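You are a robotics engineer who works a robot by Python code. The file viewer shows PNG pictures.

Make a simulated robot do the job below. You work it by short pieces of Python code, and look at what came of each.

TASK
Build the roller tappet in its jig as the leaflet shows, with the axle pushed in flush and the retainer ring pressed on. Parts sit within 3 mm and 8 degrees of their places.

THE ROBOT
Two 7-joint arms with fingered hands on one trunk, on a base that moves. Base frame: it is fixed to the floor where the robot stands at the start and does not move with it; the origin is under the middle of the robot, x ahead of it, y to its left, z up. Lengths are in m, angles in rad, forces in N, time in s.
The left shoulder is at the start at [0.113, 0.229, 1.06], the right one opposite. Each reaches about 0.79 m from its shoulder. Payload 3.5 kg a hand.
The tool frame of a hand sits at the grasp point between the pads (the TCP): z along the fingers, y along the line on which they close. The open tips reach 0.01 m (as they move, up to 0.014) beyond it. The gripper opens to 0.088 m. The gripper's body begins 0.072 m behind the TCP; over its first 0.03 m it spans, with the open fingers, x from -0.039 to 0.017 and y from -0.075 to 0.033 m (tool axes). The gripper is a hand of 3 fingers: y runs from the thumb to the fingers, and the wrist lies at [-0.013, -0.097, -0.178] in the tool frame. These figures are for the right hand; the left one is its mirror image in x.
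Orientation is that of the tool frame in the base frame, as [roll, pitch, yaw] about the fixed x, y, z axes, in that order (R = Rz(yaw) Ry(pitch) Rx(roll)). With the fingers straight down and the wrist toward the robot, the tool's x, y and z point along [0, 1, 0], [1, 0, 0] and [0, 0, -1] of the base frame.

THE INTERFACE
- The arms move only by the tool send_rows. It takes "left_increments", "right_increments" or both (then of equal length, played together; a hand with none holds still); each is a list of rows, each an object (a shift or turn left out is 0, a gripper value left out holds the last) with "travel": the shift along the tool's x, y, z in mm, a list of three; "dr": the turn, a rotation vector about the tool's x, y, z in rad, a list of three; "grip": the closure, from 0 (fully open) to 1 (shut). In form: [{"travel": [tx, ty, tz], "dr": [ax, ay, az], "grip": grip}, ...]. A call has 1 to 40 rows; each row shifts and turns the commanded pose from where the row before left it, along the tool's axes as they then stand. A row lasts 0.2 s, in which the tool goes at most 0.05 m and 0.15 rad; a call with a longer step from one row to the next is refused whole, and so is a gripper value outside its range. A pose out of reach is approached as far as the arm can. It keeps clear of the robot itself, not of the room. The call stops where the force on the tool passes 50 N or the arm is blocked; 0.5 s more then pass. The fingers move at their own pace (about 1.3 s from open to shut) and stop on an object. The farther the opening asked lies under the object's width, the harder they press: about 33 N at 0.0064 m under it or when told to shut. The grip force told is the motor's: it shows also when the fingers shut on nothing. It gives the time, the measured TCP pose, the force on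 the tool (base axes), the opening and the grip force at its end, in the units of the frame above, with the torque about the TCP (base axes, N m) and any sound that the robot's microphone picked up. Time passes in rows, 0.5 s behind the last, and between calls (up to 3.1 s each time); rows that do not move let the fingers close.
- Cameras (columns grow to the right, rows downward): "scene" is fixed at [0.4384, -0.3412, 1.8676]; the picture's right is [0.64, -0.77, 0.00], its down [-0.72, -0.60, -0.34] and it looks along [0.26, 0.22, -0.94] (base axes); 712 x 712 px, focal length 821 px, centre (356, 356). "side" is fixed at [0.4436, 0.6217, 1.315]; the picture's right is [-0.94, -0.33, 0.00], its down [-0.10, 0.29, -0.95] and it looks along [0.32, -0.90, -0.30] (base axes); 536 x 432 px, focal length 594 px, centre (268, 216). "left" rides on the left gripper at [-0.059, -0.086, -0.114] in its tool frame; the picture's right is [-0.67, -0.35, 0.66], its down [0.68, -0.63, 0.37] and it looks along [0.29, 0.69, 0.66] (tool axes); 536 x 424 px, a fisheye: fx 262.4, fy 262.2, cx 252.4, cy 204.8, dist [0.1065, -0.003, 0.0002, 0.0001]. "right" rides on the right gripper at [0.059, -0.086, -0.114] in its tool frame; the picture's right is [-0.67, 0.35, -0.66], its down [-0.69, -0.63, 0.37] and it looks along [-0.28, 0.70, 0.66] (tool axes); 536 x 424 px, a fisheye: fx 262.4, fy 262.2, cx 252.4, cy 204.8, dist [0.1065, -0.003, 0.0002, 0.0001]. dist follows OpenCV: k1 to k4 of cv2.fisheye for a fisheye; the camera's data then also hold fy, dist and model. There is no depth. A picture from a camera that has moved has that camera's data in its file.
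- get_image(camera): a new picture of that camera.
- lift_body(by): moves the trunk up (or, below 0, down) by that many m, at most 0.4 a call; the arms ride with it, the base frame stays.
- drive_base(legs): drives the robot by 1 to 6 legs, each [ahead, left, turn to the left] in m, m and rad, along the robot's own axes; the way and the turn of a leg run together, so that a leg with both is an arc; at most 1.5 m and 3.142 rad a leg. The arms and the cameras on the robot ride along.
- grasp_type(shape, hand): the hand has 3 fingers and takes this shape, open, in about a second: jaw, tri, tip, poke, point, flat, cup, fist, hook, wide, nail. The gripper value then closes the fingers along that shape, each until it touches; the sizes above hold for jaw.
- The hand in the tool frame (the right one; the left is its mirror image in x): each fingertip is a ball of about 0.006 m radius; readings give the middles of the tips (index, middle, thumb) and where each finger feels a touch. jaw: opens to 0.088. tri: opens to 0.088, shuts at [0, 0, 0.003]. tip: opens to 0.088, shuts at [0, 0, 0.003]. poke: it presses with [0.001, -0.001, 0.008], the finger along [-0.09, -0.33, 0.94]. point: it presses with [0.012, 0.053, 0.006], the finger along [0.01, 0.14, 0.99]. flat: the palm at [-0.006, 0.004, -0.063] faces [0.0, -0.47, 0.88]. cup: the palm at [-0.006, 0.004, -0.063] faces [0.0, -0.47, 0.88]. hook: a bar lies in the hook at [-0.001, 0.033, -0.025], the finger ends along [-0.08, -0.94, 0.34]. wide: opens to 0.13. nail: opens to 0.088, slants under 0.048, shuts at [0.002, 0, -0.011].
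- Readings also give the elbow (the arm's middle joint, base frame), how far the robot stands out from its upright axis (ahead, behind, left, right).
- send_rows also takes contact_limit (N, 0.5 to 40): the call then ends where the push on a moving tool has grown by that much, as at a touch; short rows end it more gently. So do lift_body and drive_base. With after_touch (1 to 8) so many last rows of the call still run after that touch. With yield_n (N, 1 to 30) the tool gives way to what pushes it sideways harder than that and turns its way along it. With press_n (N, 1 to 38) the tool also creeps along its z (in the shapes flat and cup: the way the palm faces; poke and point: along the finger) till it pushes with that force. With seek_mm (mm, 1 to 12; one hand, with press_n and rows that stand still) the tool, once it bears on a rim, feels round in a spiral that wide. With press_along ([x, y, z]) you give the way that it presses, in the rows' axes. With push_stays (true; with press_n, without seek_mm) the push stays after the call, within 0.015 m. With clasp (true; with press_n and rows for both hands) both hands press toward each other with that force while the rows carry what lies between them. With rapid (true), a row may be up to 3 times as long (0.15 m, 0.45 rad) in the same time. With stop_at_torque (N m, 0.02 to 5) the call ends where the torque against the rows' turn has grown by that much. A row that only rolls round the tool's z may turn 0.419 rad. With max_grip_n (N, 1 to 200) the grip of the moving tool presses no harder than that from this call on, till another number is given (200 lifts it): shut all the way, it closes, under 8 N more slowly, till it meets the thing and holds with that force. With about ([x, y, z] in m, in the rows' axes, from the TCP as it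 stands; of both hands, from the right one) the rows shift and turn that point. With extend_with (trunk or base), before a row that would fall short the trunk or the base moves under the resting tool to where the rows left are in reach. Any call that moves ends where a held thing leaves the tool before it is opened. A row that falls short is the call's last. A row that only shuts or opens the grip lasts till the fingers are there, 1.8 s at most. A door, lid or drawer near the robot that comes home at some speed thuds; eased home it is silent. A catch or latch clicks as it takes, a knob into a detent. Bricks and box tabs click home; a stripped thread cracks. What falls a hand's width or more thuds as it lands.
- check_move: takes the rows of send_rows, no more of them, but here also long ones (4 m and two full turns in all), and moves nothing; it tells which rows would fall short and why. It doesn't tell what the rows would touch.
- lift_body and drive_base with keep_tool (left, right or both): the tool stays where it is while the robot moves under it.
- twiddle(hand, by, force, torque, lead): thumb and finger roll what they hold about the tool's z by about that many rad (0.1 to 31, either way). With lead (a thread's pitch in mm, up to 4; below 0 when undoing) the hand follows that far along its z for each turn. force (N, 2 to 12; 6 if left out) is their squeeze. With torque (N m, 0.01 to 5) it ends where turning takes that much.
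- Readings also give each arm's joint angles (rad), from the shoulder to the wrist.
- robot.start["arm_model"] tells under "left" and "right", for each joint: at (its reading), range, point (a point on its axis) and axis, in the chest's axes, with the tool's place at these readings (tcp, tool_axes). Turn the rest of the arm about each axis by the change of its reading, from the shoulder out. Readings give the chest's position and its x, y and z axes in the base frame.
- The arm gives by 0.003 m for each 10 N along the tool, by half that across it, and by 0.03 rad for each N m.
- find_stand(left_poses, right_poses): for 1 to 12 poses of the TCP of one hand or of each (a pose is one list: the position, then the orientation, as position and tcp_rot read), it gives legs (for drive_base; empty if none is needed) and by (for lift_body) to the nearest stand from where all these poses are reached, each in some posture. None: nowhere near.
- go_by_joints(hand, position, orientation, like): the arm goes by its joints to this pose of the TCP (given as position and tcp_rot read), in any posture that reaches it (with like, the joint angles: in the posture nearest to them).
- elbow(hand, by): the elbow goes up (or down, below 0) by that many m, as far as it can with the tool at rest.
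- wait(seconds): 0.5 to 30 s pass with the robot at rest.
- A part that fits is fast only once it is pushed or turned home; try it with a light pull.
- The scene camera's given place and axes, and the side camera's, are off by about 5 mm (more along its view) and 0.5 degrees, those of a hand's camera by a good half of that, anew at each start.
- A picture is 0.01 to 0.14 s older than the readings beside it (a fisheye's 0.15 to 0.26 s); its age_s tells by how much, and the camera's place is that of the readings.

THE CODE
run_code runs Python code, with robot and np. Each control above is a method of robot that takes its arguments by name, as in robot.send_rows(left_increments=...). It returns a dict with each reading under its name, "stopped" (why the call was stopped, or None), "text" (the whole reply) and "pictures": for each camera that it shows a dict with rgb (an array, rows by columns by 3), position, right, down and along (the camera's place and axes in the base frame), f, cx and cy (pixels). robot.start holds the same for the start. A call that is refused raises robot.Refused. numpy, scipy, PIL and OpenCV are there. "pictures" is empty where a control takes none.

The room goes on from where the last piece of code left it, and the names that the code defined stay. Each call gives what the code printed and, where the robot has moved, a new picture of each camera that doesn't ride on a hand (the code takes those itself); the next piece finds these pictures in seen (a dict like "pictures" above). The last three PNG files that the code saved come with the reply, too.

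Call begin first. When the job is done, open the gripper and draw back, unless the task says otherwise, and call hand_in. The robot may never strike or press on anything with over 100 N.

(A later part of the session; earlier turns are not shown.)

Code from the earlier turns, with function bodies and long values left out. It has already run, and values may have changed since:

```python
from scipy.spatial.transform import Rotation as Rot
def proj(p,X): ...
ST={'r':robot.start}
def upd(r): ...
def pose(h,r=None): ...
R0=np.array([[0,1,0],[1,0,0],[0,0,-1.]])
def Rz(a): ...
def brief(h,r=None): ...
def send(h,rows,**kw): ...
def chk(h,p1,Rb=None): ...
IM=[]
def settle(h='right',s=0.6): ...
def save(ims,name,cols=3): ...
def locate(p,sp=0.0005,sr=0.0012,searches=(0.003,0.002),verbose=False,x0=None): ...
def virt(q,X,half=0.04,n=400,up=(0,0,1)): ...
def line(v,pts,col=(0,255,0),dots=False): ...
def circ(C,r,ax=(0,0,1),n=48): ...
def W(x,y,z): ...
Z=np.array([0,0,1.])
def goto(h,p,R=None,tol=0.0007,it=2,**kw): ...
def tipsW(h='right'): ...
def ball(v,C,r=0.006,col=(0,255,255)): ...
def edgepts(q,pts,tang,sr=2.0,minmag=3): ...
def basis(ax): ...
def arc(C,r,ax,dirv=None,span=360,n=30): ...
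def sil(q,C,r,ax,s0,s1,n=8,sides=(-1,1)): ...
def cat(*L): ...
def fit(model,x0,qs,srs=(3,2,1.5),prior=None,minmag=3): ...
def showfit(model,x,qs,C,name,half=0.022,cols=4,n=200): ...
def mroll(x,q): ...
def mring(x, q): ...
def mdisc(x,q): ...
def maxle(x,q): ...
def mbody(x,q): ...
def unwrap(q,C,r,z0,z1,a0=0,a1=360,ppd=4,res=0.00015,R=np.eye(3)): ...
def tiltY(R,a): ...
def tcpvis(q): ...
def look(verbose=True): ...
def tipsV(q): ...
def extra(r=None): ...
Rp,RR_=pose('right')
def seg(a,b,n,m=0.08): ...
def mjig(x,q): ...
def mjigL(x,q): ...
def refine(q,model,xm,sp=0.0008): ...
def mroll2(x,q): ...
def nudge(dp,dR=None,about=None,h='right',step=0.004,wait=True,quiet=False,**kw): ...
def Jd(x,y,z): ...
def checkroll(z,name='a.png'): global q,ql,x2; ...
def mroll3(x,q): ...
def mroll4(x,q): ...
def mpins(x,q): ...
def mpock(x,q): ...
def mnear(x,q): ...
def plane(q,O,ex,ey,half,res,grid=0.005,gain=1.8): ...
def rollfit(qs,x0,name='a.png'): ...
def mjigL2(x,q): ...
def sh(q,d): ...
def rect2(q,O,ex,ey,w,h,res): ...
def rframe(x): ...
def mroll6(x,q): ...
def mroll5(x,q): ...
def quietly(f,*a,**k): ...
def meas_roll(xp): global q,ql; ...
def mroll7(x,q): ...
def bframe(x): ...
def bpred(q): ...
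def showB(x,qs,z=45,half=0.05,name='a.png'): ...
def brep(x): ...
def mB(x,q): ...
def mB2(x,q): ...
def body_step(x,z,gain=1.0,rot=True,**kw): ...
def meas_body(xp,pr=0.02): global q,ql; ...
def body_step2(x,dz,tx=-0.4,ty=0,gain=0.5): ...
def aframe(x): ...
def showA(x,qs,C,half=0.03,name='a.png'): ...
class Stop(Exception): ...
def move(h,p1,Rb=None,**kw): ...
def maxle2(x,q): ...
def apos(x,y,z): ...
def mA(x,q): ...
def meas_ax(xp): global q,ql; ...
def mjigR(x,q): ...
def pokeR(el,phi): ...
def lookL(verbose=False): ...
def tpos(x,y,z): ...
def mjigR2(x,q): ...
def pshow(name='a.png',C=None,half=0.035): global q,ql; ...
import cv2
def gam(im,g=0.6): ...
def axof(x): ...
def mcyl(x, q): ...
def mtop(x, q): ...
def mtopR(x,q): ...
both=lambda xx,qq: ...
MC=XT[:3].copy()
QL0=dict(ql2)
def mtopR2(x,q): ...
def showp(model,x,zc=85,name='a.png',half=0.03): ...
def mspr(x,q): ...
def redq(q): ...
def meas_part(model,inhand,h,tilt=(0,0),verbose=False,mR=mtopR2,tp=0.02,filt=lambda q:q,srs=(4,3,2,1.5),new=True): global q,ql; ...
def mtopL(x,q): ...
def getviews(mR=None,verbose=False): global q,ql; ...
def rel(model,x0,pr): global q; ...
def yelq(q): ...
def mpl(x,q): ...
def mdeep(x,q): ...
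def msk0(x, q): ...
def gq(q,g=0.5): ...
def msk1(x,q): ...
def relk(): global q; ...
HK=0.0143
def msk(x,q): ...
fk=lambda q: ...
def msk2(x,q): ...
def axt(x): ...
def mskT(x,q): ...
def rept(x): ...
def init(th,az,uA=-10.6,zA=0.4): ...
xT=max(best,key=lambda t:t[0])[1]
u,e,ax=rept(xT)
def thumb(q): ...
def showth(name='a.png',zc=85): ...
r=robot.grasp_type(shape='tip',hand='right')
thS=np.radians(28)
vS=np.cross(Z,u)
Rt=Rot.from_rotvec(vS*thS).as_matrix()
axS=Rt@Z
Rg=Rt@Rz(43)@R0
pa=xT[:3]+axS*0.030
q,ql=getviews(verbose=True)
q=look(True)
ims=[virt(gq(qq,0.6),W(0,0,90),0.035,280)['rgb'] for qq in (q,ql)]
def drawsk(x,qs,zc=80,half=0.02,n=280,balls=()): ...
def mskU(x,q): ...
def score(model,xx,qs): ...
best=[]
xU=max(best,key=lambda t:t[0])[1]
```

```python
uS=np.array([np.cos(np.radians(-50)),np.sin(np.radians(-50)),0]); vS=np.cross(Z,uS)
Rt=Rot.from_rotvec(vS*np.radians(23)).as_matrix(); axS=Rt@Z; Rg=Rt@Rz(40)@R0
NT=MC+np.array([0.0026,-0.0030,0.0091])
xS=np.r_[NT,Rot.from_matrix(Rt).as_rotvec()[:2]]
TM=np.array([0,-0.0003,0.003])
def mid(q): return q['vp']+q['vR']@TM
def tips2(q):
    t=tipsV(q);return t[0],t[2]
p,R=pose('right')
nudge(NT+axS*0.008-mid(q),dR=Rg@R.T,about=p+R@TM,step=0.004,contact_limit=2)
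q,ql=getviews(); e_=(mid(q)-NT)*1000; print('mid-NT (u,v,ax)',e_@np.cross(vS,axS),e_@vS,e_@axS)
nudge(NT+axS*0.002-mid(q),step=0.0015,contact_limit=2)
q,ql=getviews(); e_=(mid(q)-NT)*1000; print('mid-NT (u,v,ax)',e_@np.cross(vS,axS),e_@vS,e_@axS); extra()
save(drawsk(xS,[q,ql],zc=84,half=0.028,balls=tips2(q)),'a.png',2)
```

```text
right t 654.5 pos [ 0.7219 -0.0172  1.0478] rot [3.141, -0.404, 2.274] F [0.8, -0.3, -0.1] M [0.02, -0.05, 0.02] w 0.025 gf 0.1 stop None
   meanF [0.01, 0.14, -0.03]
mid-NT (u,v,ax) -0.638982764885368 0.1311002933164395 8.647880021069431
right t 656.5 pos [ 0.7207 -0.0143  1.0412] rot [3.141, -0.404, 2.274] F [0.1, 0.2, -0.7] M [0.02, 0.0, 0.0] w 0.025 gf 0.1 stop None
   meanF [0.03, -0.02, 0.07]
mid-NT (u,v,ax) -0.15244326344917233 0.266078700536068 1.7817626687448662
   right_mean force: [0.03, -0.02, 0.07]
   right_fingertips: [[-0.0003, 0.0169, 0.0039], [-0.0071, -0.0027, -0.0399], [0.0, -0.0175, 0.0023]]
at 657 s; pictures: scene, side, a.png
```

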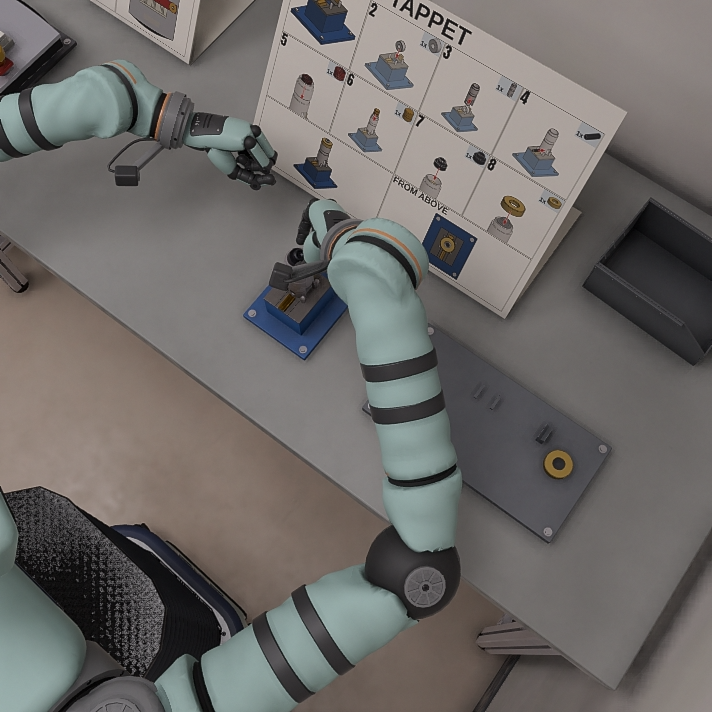

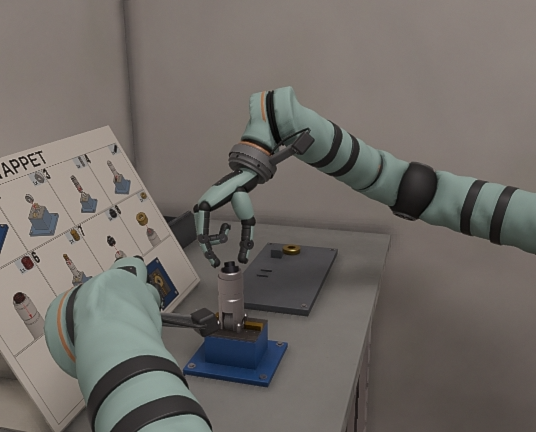

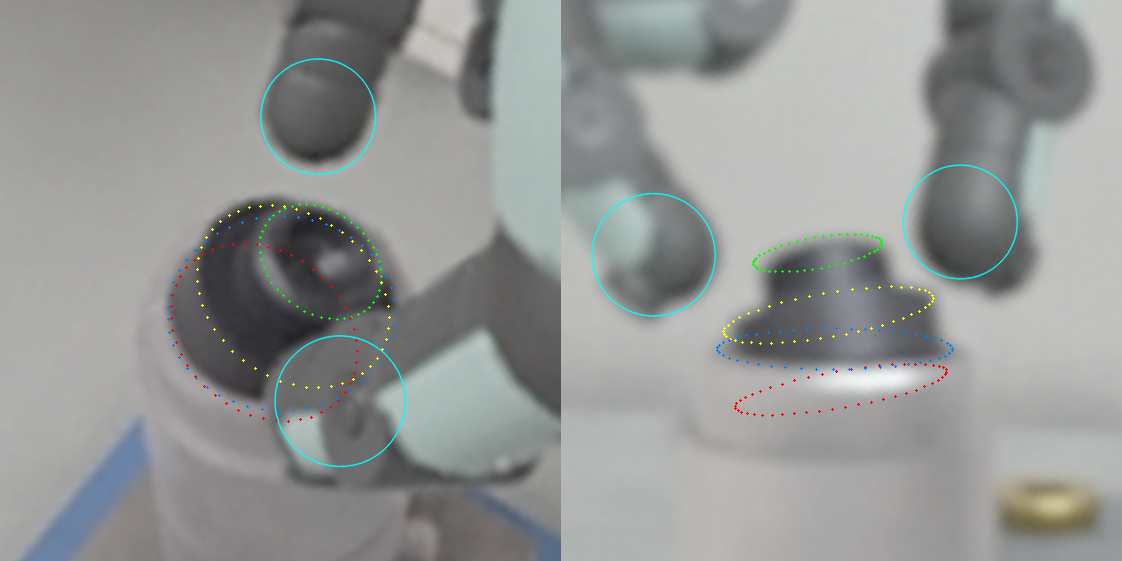

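```python
nudge(NT-axS*0.0012+np.array([-0.0002,0.0003,0])-mid(q),step=0.0007,contact_limit=2)
q,ql=getviews(); e_=(mid(q)-NT)*1000; print('mid-NT (u,v,ax)',e_@np.cross(vS,axS),e_@vS,e_@axS)
ims=drawsk(xS,[q,ql],zc=84,half=0.028,n=250,balls=tips2(q))
if e_@axS<-0.5 and abs(e_@np.cross(vS,axS))<1.2:
    r=send('right',[{'grip':1.0}],max_grip_n=6); settle('right',0.8); brief('right'); extra()
    q,ql=getviews()
    ims+=[virt(gq(qq,0.55),W(0,0,84),0.028,250)['rgb'] for qq in (q,ql)]
save(ims,'a.png',2)
```

```text
right t 658.4 pos [ 0.7191 -0.0143  1.0381] rot [-3.141, -0.405, 2.274] F [-0.2, 0.0, -1.4] M [0.0, 0.01, -0.01] w 0.025 gf 0.0 stop None
   meanF [-0.06, -0.04, 0.18]
mid-NT (u,v,ax) 0.14075921226795146 -0.2378329988097075 -0.9674008010605466
right t 660.5 pos [ 0.7197 -0.0153  1.0389] rot [3.14, -0.405, 2.273] F [0.6, -1.6, 2.4] M [0.01, -0.07, -0.03] w 0.0105 gf 6.4 stop None
   right_mean force: [0.98, -0.64, 2.37]
   right_fingertips: [[-0.0001, 0.0107, 0.0029], [-0.0066, -0.0033, -0.0476], [0.0007, -0.0108, 0.0015]]
   right_touch: [[0.0005, 0.0089, 0.0055], -, [0.0011, -0.0065, 0.0025]]
at 660 s; pictures: scene, side, a.png
```

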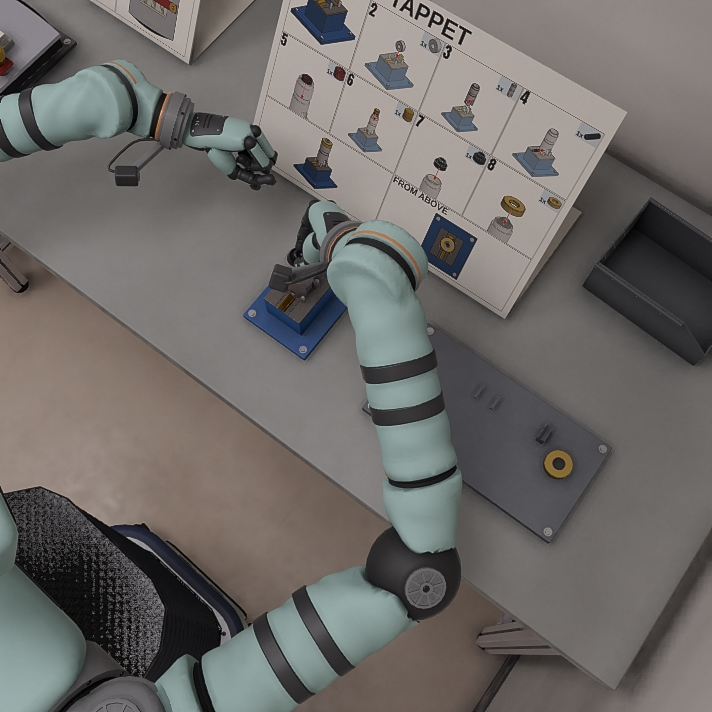

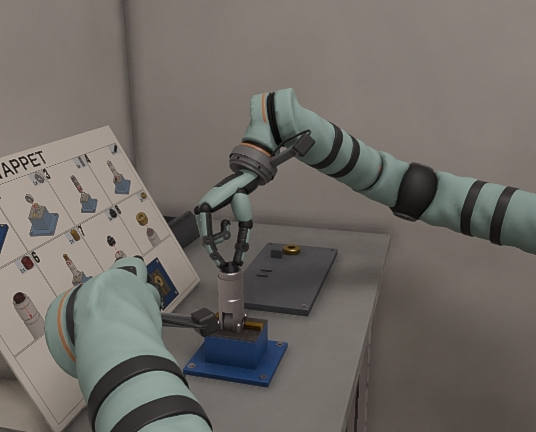

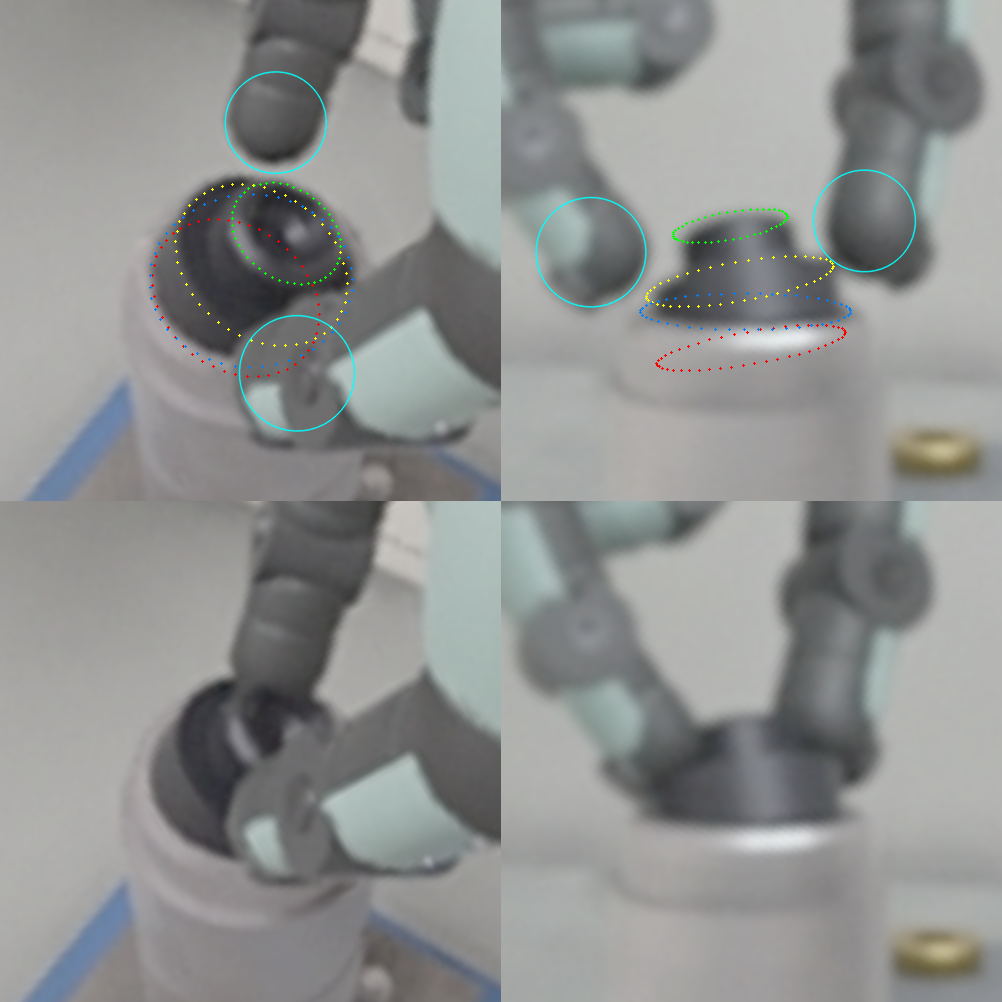

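```python
Apt=MC-uS*0.0113
nudge(axS*0.0015,step=0.0005); extra()
def back(deg): return Rot.from_rotvec(-vS*np.radians(deg)).as_matrix()
nudge(Z*0.0005,dR=back(4),about=Apt,step=0.0007); 
nudge(Z*0.0005,dR=back(4),about=Apt,step=0.0007); extra()
q,ql=getviews(verbose=True)
save([virt(gq(qq,0.55),W(0,0,84),0.028,280)['rgb'] for qq in (q,ql)],'a.png',2)
```

```text
right t 662.0 pos [ 0.7195 -0.0147  1.0398] rot [-3.141, -0.405, 2.274] F [-0.3, -0.6, -0.4] M [-0.01, 0.0, 0.0] w 0.0104 gf 5.7 stop None
   meanF [-0.59, -0.27, -0.4]
   right_mean force: [-0.59, -0.27, -0.4]
   right_fingertips: [[-0.0001, 0.0107, 0.0029], [-0.0067, -0.0019, -0.0483], [0.0007, -0.0108, 0.0015]]
   right_touch: [[-0.0001, 0.0073, 0.0033], -, [-0.0003, -0.0055, 0.0023]]
right t 663.7 pos [ 0.7191 -0.0143  1.0412] rot [3.135, -0.334, 2.276] F [0.5, -1.4, 1.8] M [0.03, 0.01, 0.01] w 0.0103 gf 5.2 stop None
   meanF [0.59, -0.73, 2.48]
right t 665.3 pos [ 0.7185 -0.0139  1.0427] rot [3.14, -0.266, 2.272] F [0.7, -0.7, 3.5] M [-0.01, -0.01, -0.01] w 0.0098 gf 5.7 stop None
   meanF [1.03, -1.03, 3.64]
   right_mean force: [1.03, -1.03, 3.64]
   right_fingertips: [[0.0008, 0.0059, 0.002], [-0.0077, -0.0017, -0.0489], [0.0004, -0.0056, 0.0012]]
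   right_touch: [[0.0012, 0.005, 0.0075], -, [-0.0003, -0.0071, 0.0064]]
left shift mm [ 0.02  0.15 -0.34] (np.float64(-0.1951119601726532), np.float64(1.2335428893566132), np.float32(0.9145795))
at 665 s; pictures: scene, side, a.png
```

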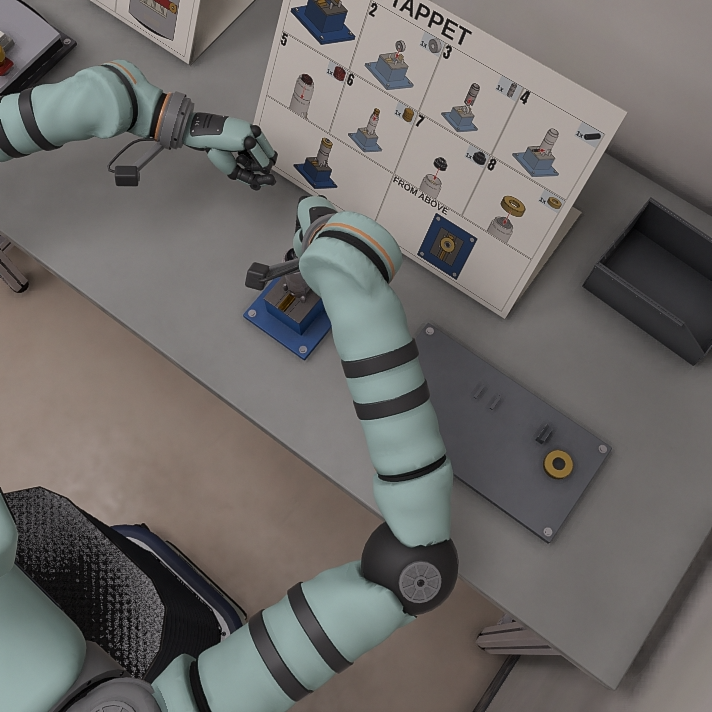

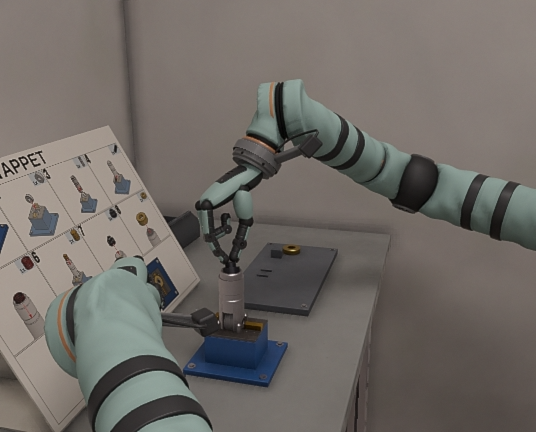

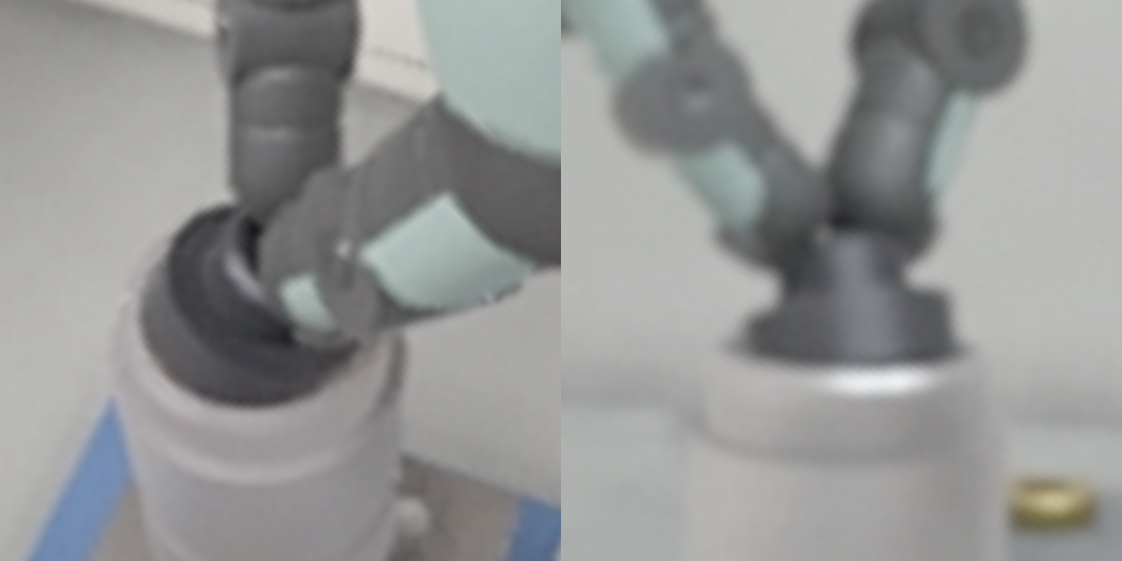

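```python
nudge(Z*0.004,step=0.001); 
nudge(Z*0.026,step=0.006,quiet=True)
r=robot.grasp_type(shape='tri',hand='right'); upd(r)
send('right',[{'grip':0.68}])
Rp=Rz(-28)@R0
pa=MC+np.array([0,0,0.032])
print(chk('right',pa,Rp))
goto('right',pa,Rp,step=0.01,rstep=0.12); extra()
q,ql=getviews(verbose=True); q=look(True)
save(drawsk(xS,[q,ql],zc=80,half=0.02)+[virt(gq(qq,0.55),W(0,0,40),0.06,280)['rgb'] for qq in (q,ql)],'a.png',2)
```

```text
Traceback (most recent call last):
  File "code140", line 1, in <module>
    nudge(Z*0.004,step=0.001);
    ~~~~~^^^^^^^^^^^^^^^^^^^^
  File "code30", line 5, in nudge
    r=move(h,a+dR@(p-a)+np.array(dp),dR@R,step=step,rstep=0.06,quiet=True,**kw)
  File "code68", line 6, in move
    if r['stopped'] and 'left the tool' in r['stopped']: raise Stop(r['stopped'])
                                                         ^^^^^^^^^^^^^^^^^^^^^^^^
Stop: stopped in row 5 (right hand): the held thing left the tool; the commanded pose is now the measured one
at 667 s; pictures: scene, side
```

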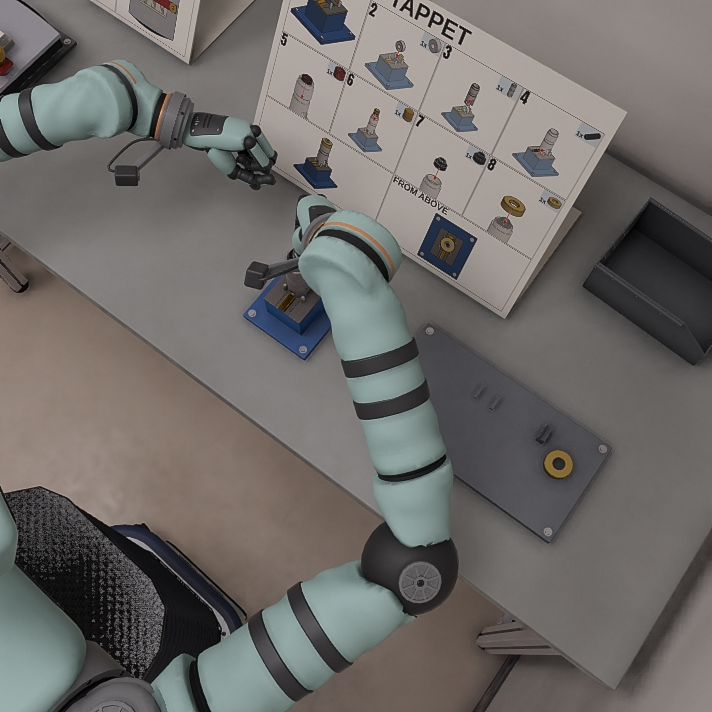

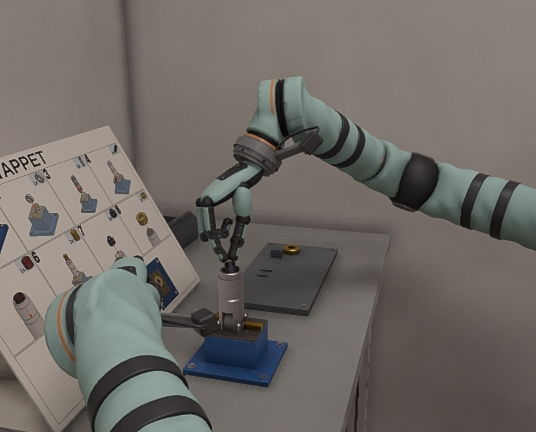

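```python
nudge(Z*0.026,step=0.006,quiet=True)
r=robot.grasp_type(shape='tri',hand='right'); upd(r)
send('right',[{'grip':0.68}])
Rp=Rz(-28)@R0
pa=MC+np.array([0,0,0.032])
print(chk('right',pa,Rp))
goto('right',pa,Rp,step=0.01,rstep=0.12); extra()
q,ql=getviews(verbose=True); q=look(True)
save(drawsk(xS,[q,ql],zc=80,half=0.02)+[virt(gq(qq,0.55),W(0,0,40),0.06,280)['rgb'] for qq in (q,ql)],'a.png',2)
```

```text
every row is in reach
right fingertips at the last pose, as now bent (base frame): [[0.737, -0.013, 1.056], [0.73, -0.027, 1.056], [0.7, -0.002, 1.057]]
right t 677.4 pos [ 0.7168 -0.0093  1.0579] rot [-3.136, 0.003, 1.084] F [-0.1, -0.1, 0.3] M [0.0, -0.02, -0.02] w 0.0297 gf 0.0 stop None
   right_mean force: [-0.37, -0.33, 0.23]
   right_fingertips: [[0.0071, 0.0193, 0.0026], [-0.0087, 0.0202, 0.0042], [0.0002, -0.0209, 0.0019]]
left shift mm [-0.03 -0.02  0.04] (np.float64(0.12731614708900452), np.float64(-0.1321357935667038), np.float32(0.93254834))
loc right ['j2', 'j3', 't1', 'L1', 'L2', 'L3', 'L4', 'L5', 'L6', 'L8', 'L9', 'L10', 'L11', 'L13'] rms 0.08 [ 0.72  0.38 -0.17 -0.27  0.58  1.13]
vis tcp [ 0.7169 -0.0104  1.058 ] vis-meas mm [ 0.07 -1.13  0.12] rot deg [-0.15 -0.06 -0.06]
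at 677 s; pictures: scene, side, a.png
```

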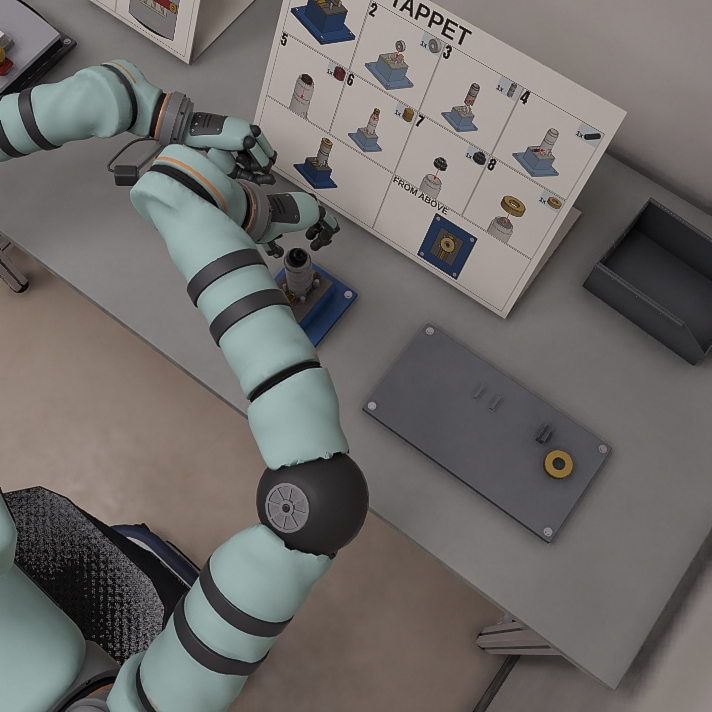

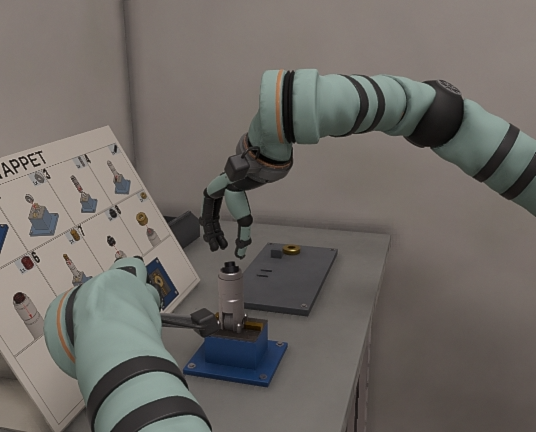

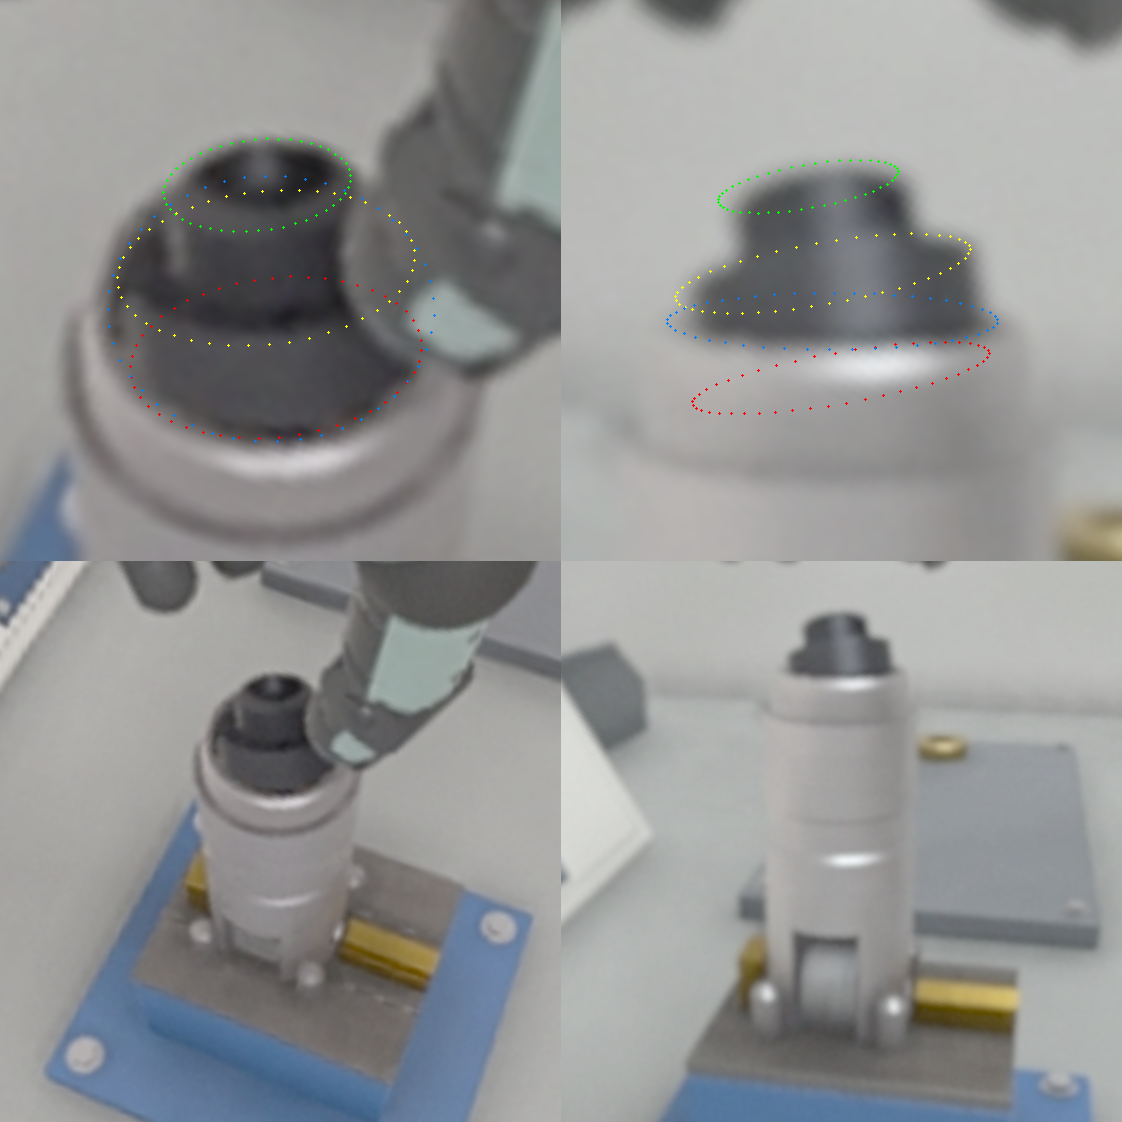

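```python
L=[p for p in IM if p['cam']=='left' and p['id']>285]
ims=[];sel=[]
for p in L:
    l2=dict(QL0);l2['rgb']=p['rgb'];v=virt(l2,W(0,0,82),0.016,80);im=gam(v['rgb'],0.8).copy();cv2.putText(im,str(p['id']),(2,14),0,0.5,(255,0,0));ims.append(im)
while len(ims)%7: ims.append(ims[-1]*0)
save(ims,'a.png',7)
```

```text
at 677 s; pictures: a.png
```

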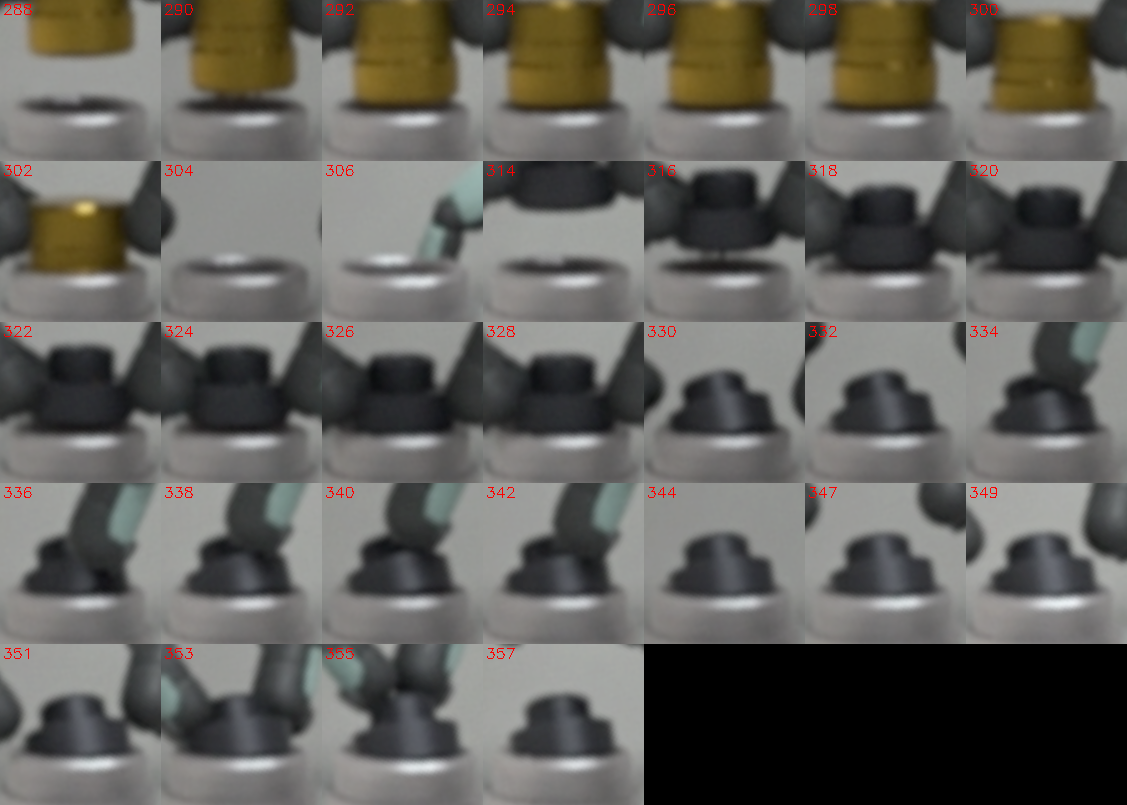

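```python
def mskV(x,q):
    C=x[:3];ax=axt(x);rf=0.0107;rn=0.0066;hf=0.0077;d=q['position']-C;B=C-ax*HK
    if q['cam']=='left':
        return cat(sil(q,C,rn-0.0003,ax,-0.004,-0.001,5),sil(q,B,rf-0.0002,ax,0.002,0.007,6,(1,)),arc(C-ax*0.0003,rn-0.0005,ax,Z,130,12),arc(B+ax*hf,rf-0.0003,ax,Rz(-70)@d,25,4),arc(B+ax*hf,rf-0.0003,ax,Rz(100)@d,20,4))
    if q.get('tag')==1:
        dh=d.copy();dh[2]=0
        return cat(arc(B+ax*hf,rf-0.0002,ax,Rz(15)@-dh,80,14),arc(B+ax*hf,rf-0.0002,ax,Rz(-70)@dh,70,12))
    return cat(arc(C,rn-0.0003,ax,-d,150,16),arc(B+ax*hf,rf-0.0002,ax,Rz(-15)@d,90,14),arc(B+ax*0.0005,rf,ax,d,50,8))
q1=locate(IM[345],verbose=False); q1['tag']=1
qs=[fk(q),fk(q1),fk(ql)]
best=[]
for th in (22,26):
  for az in (-50,-62):
    xx=quietly(fit,mskV,init(th,az,-11.2,0.5),qs,(2,1.5),prior=[.003,.003,.003,.2,.2],minmag=2)
    best.append((score(mskV,xx,qs),xx));print(th,az,round(best[-1][0],1),np.degrees(xx[3:]).round(1),((xx[:3]-MC)*1000).round(1))
xV=max(best,key=lambda t:t[0])[1]
uV,eV,aV=rept(xV); print('nose low edge',(xV[:3]+eV*0.0066-MC)*1000)
save(drawsk(xV,[q,q1,ql],n=190),'a.png',3)
azV=np.degrees(np.arctan2(uV[1],uV[0]))
print(chk('right',MC+[0,0,0.03],Rz(azV)@R0))
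```

```text
22 -50 41.4 [23.9 11.9] [ 2.  -3.5  9.3]
22 -62 41.5 [24.1 11.8] [ 1.9 -3.6  9.3]
26 -50 47.1 [22.9 14.5] [ 2.2 -4.3  8.2]
26 -62 47.1 [23.  14.4] [ 2.1 -4.3  8.2]
tilt 27.1 toward az -58 nose top [ 2.13 -4.31  8.23]
   A high bottom u -11.25 z 0.37 [-6.4   9.27  0.37]
   high top u -7.75 z 7.23 [-4.53  6.3   7.23]
   low bottom u 7.80 z -9.38 [ 3.73 -6.86 -9.38]
   low top u 11.30 z -2.52 [ 5.6  -9.83 -2.52]
nose low edge [ 5.2557 -9.2876  5.2225]
every row is in reach
right fingertips at the last pose, as now bent (base frame): [[0.732, -0.025, 1.055], [0.719, -0.033, 1.054], [0.704, 0.006, 1.056]]
at 677 s; pictures: scene, side, a.png
```

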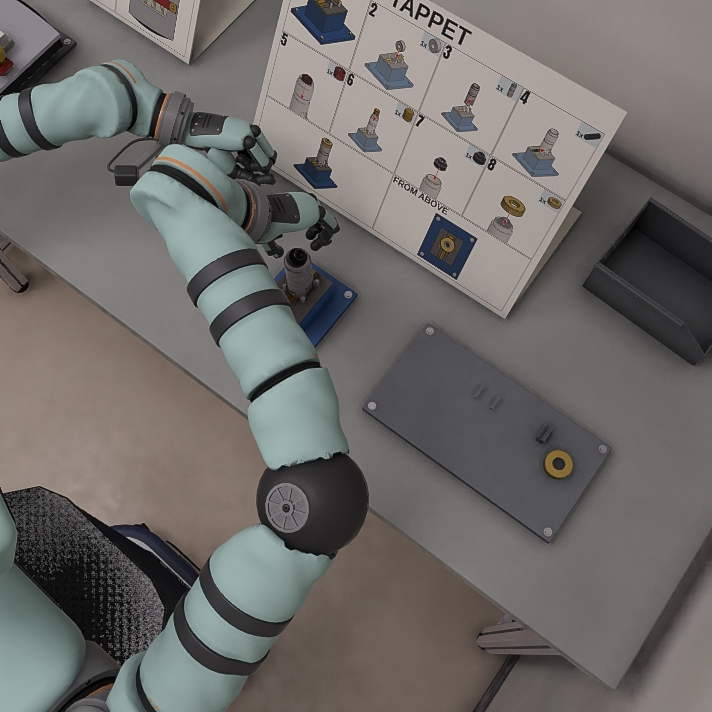

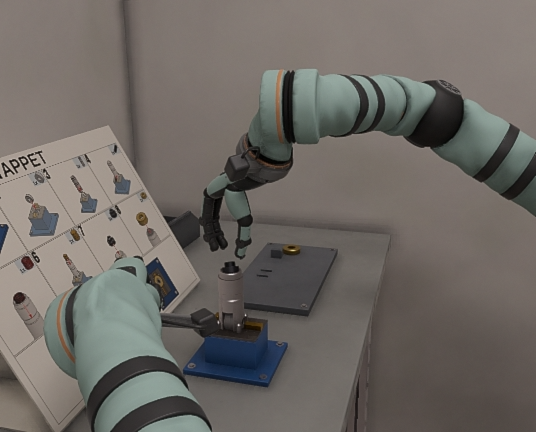

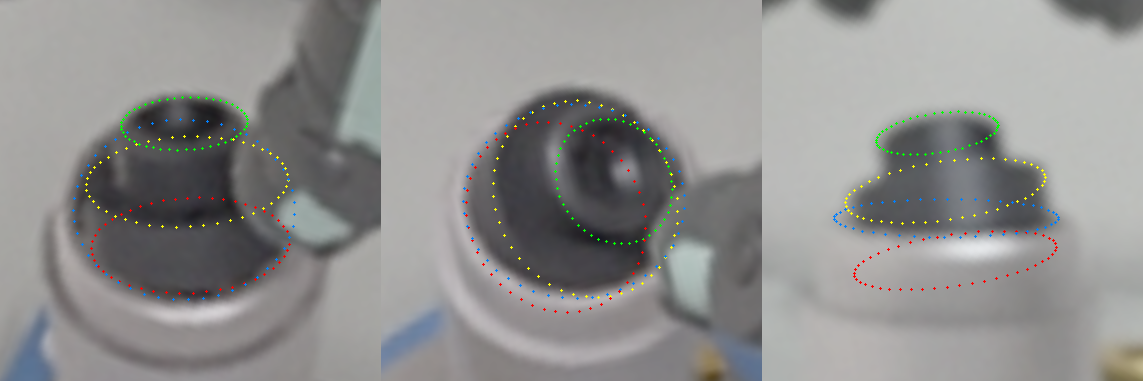

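```python
uS=uV.copy(); vS=np.cross(Z,uS); Rb=Rz(azV)@R0
goto('right',MC+[0,0,0.030],Rb,step=0.01,rstep=0.1)
def uvz(P_): w=(np.array(P_)-MC)*1000; return np.stack([w@uS,w@vS,w@Z],-1).round(2)
tgt=MC+uS*0.0005+vS*0.0005+Z*0.0088
q,ql=getviews(); q=look(True)
nudge(tgt+Z*0.006-q['vp'],step=0.004,contact_limit=2)
q,ql=getviews(); print(uvz(q['vp']))
nudge(tgt-q['vp'],step=0.0015,contact_limit=2)
q,ql=getviews(); print(uvz(q['vp']),uvz(tipsV(q))); extra()
save(drawsk(xV,[q,ql],zc=82,half=0.03,balls=tipsV(q)),'a.png',2)
```

```text
right t 681.0 pos [ 0.7166 -0.0107  1.0573] rot [-3.141, -0.002, 0.563] F [-0.7, -0.1, -0.3] M [0.01, 0.02, -0.04] w 0.0297 gf 0.1 stop None
loc right ['j1', 'j2', 'j3', 'j4', 't2', 'L2', 'L3', 'L4', 'L5', 'L6', 'L8', 'L10', 'L11'] rms 0.22 [ 0.66  0.94  0.61 -0.56  0.21 -0.32]
vis tcp [ 0.7155 -0.0111  1.0577] vis-meas mm [-1.09 -0.38  0.37] rot deg [-0.14  0.16  0.  ]
right t 682.9 pos [ 0.7173 -0.0102  1.042 ] rot [-3.141, -0.002, 0.563] F [-0.4, 0.3, -0.2] M [0.05, 0.0, -0.01] w 0.0297 gf 0.1 stop None
   meanF [0.2, -0.08, 0.44]
[ 0.83 -0.56 15.04]
right t 684.9 pos [ 0.7172 -0.0099  1.0356] rot [-3.141, -0.002, 0.563] F [0.6, 0.4, 0.0] M [0.01, 0.01, 0.01] w 0.0297 gf 0.0 stop None
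   meanF [-0.37, -0.31, 0.14]
[-0.05  0.75  8.84] [[ 19.23   7.92   6.26]
 [ 20.18  -7.88   4.65]
 [-20.95   0.87   6.92]]
   right_mean force: [-0.37, -0.31, 0.14]
   right_fingertips: [[0.0071, 0.0193, 0.0026], [-0.0087, 0.0202, 0.0042], [0.0002, -0.0209, 0.0019]]
at 685 s; pictures: scene, side, a.png
```

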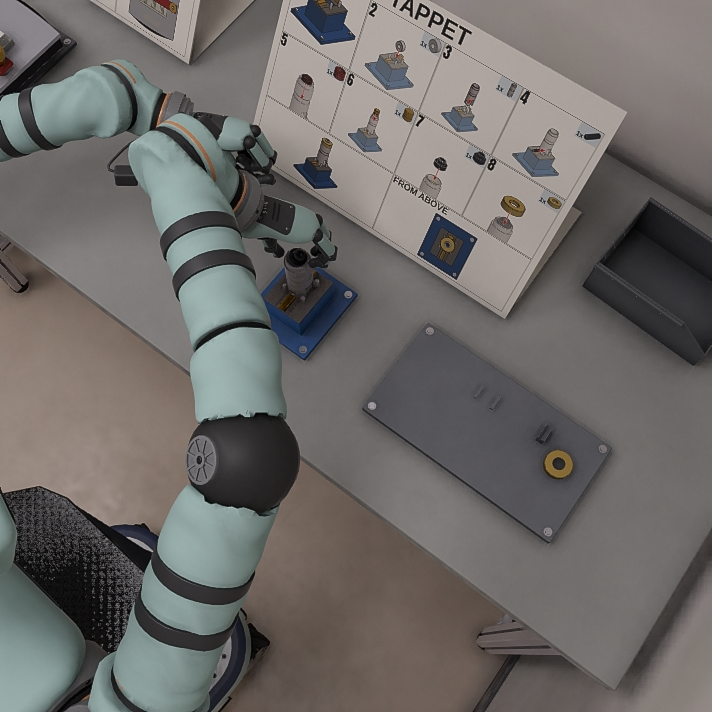

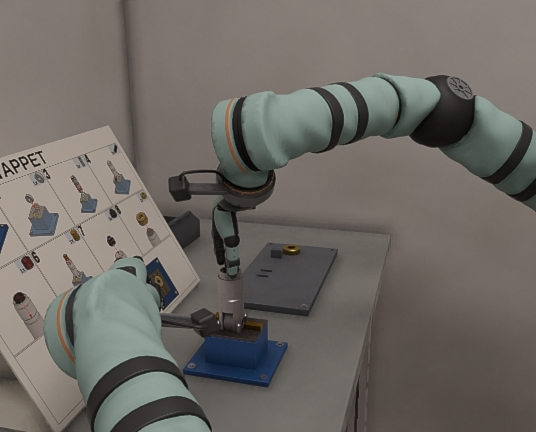

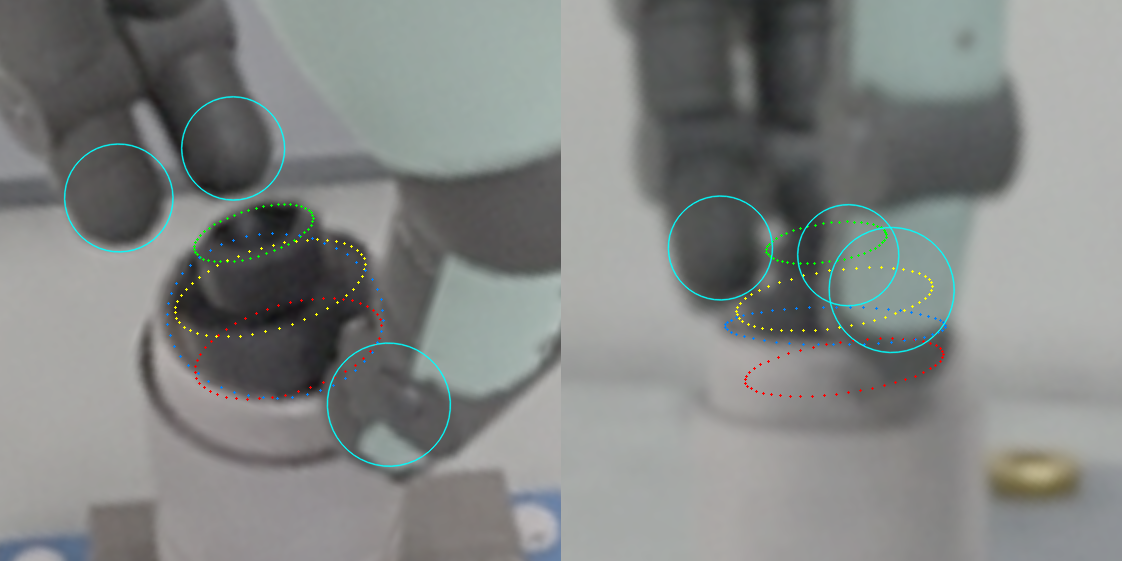

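```python
r=send('right',[{'grip':1.0}],max_grip_n=3.5); settle('right',1.0); brief('right'); extra()
q,ql=getviews(verbose=True); print(uvz(q['vp']),uvz(tipsV(q)))
def touches(q):
    T=ST['r'].get('right_touch')
    return T
print(touches(q))
save(drawsk(xV,[q,ql],zc=82,half=0.03),'a.png',2)
```

```text
right t 687.0 pos [ 0.7166 -0.0106  1.0388] rot [3.14, -0.004, 0.563] F [0.1, -0.3, 1.8] M [-0.03, -0.01, 0.01] w 0.012 gf 3.4 stop None
   right_mean force: [0.36, -0.77, 3.1]
   right_fingertips: [[0.0078, 0.0104, 0.0042], [-0.0081, 0.015, 0.0034], [0.0005, -0.0142, 0.0024]]
   right_touch: [[0.0058, 0.0106, 0.008], [-0.0038, 0.0128, 0.0104], [-0.0009, -0.0096, 0.0044]]
left shift mm [0.07 0.01 0.01] (np.float64(-0.2343195080757141), np.float64(-0.04457731544971466), np.float32(0.92186415))
[0.27 0.57 9.96] [[ 10.66   8.4    5.79]
 [ 15.3   -7.48   6.58]
 [-13.93   1.03   7.54]]
[[0.0058, 0.0106, 0.008], [-0.0038, 0.0128, 0.0104], [-0.0009, -0.0096, 0.0044]]
at 687 s; pictures: scene, side, a.png
```

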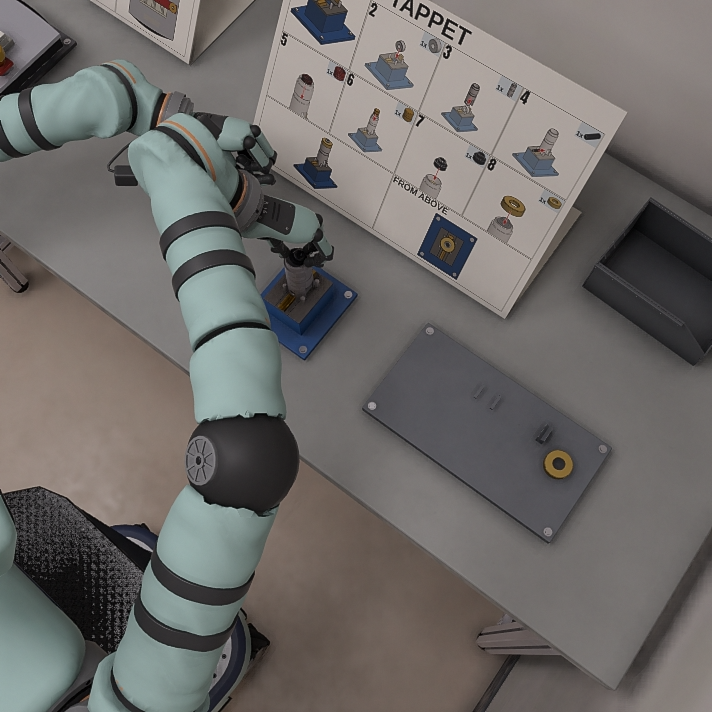

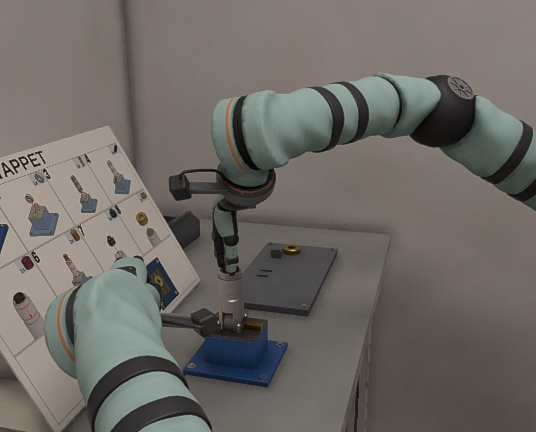

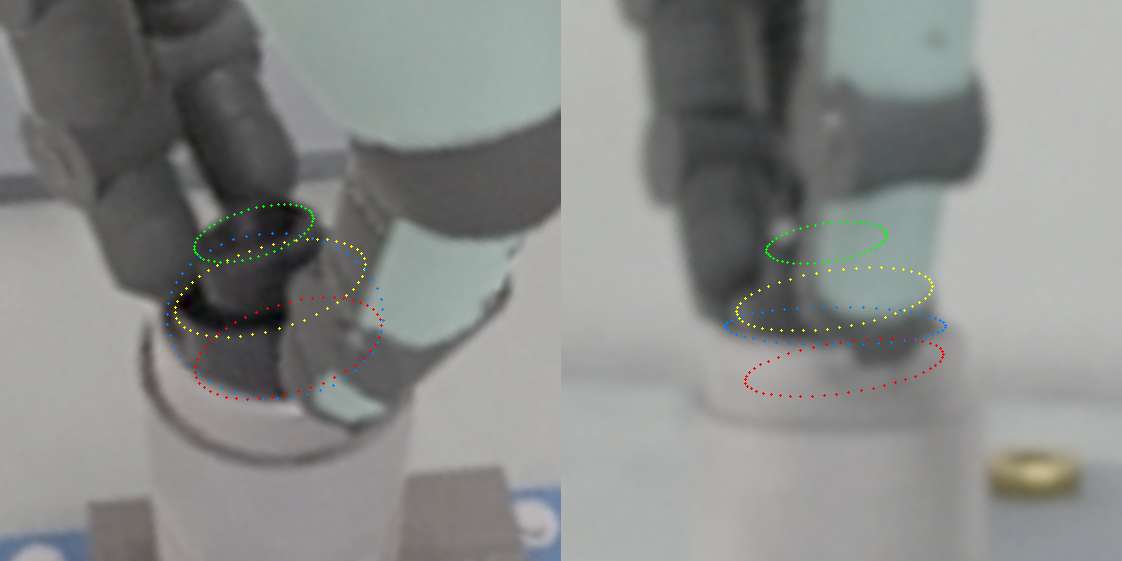

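```python
Apt=MC-uS*0.0112
def back(deg): return Rot.from_rotvec(-vS*np.radians(deg)).as_matrix()
ims=[]
for i in range(3):
    nudge(np.zeros(3),dR=back(3),about=Apt,step=0.0005,quiet=True)
    q,ql=getviews(); r=ST['r']; print('F',r['right_mean force'],'w',r.get('right_opening'),uvz(tipsV(q)).tolist(),r.get('right_touch'))
    ims+=[drawsk(xV,[q],zc=82,half=0.026,n=190)[0]]
ims+=[virt(gq(ql,.55),W(0,0,82),0.026,190)['rgb']]
save(ims,'a.png',2)
```

```text
F [0.3, -0.35, 1.48] w None [[9.62, 8.58, 6.3], [14.23, -7.3, 7.27], [-15.01, 1.21, 6.86]] [[0.0053, 0.0099, 0.0064], [-0.0039, 0.0141, 0.0102], [0.0003, -0.0109, 0.0047]]
F [0.66, 0.27, 2.17] w None [[7.01, 9.14, 8.19], [11.32, -6.95, 8.73], [-12.66, 1.78, 6.06]] [[0.0038, 0.0072, 0.0048], [-0.0054, 0.0086, 0.0046], [0.0, -0.0098, 0.0062]]
F [0.83, 0.73, 2.39] w None [[6.84, 8.76, 9.52], [11.08, -7.34, 10.33], [-12.71, 1.43, 6.39]] [[0.0039, 0.0073, 0.0047], [-0.0063, 0.0091, 0.0041], [0.0, -0.01, 0.0065]]
at 691 s; pictures: scene, side, a.png
```

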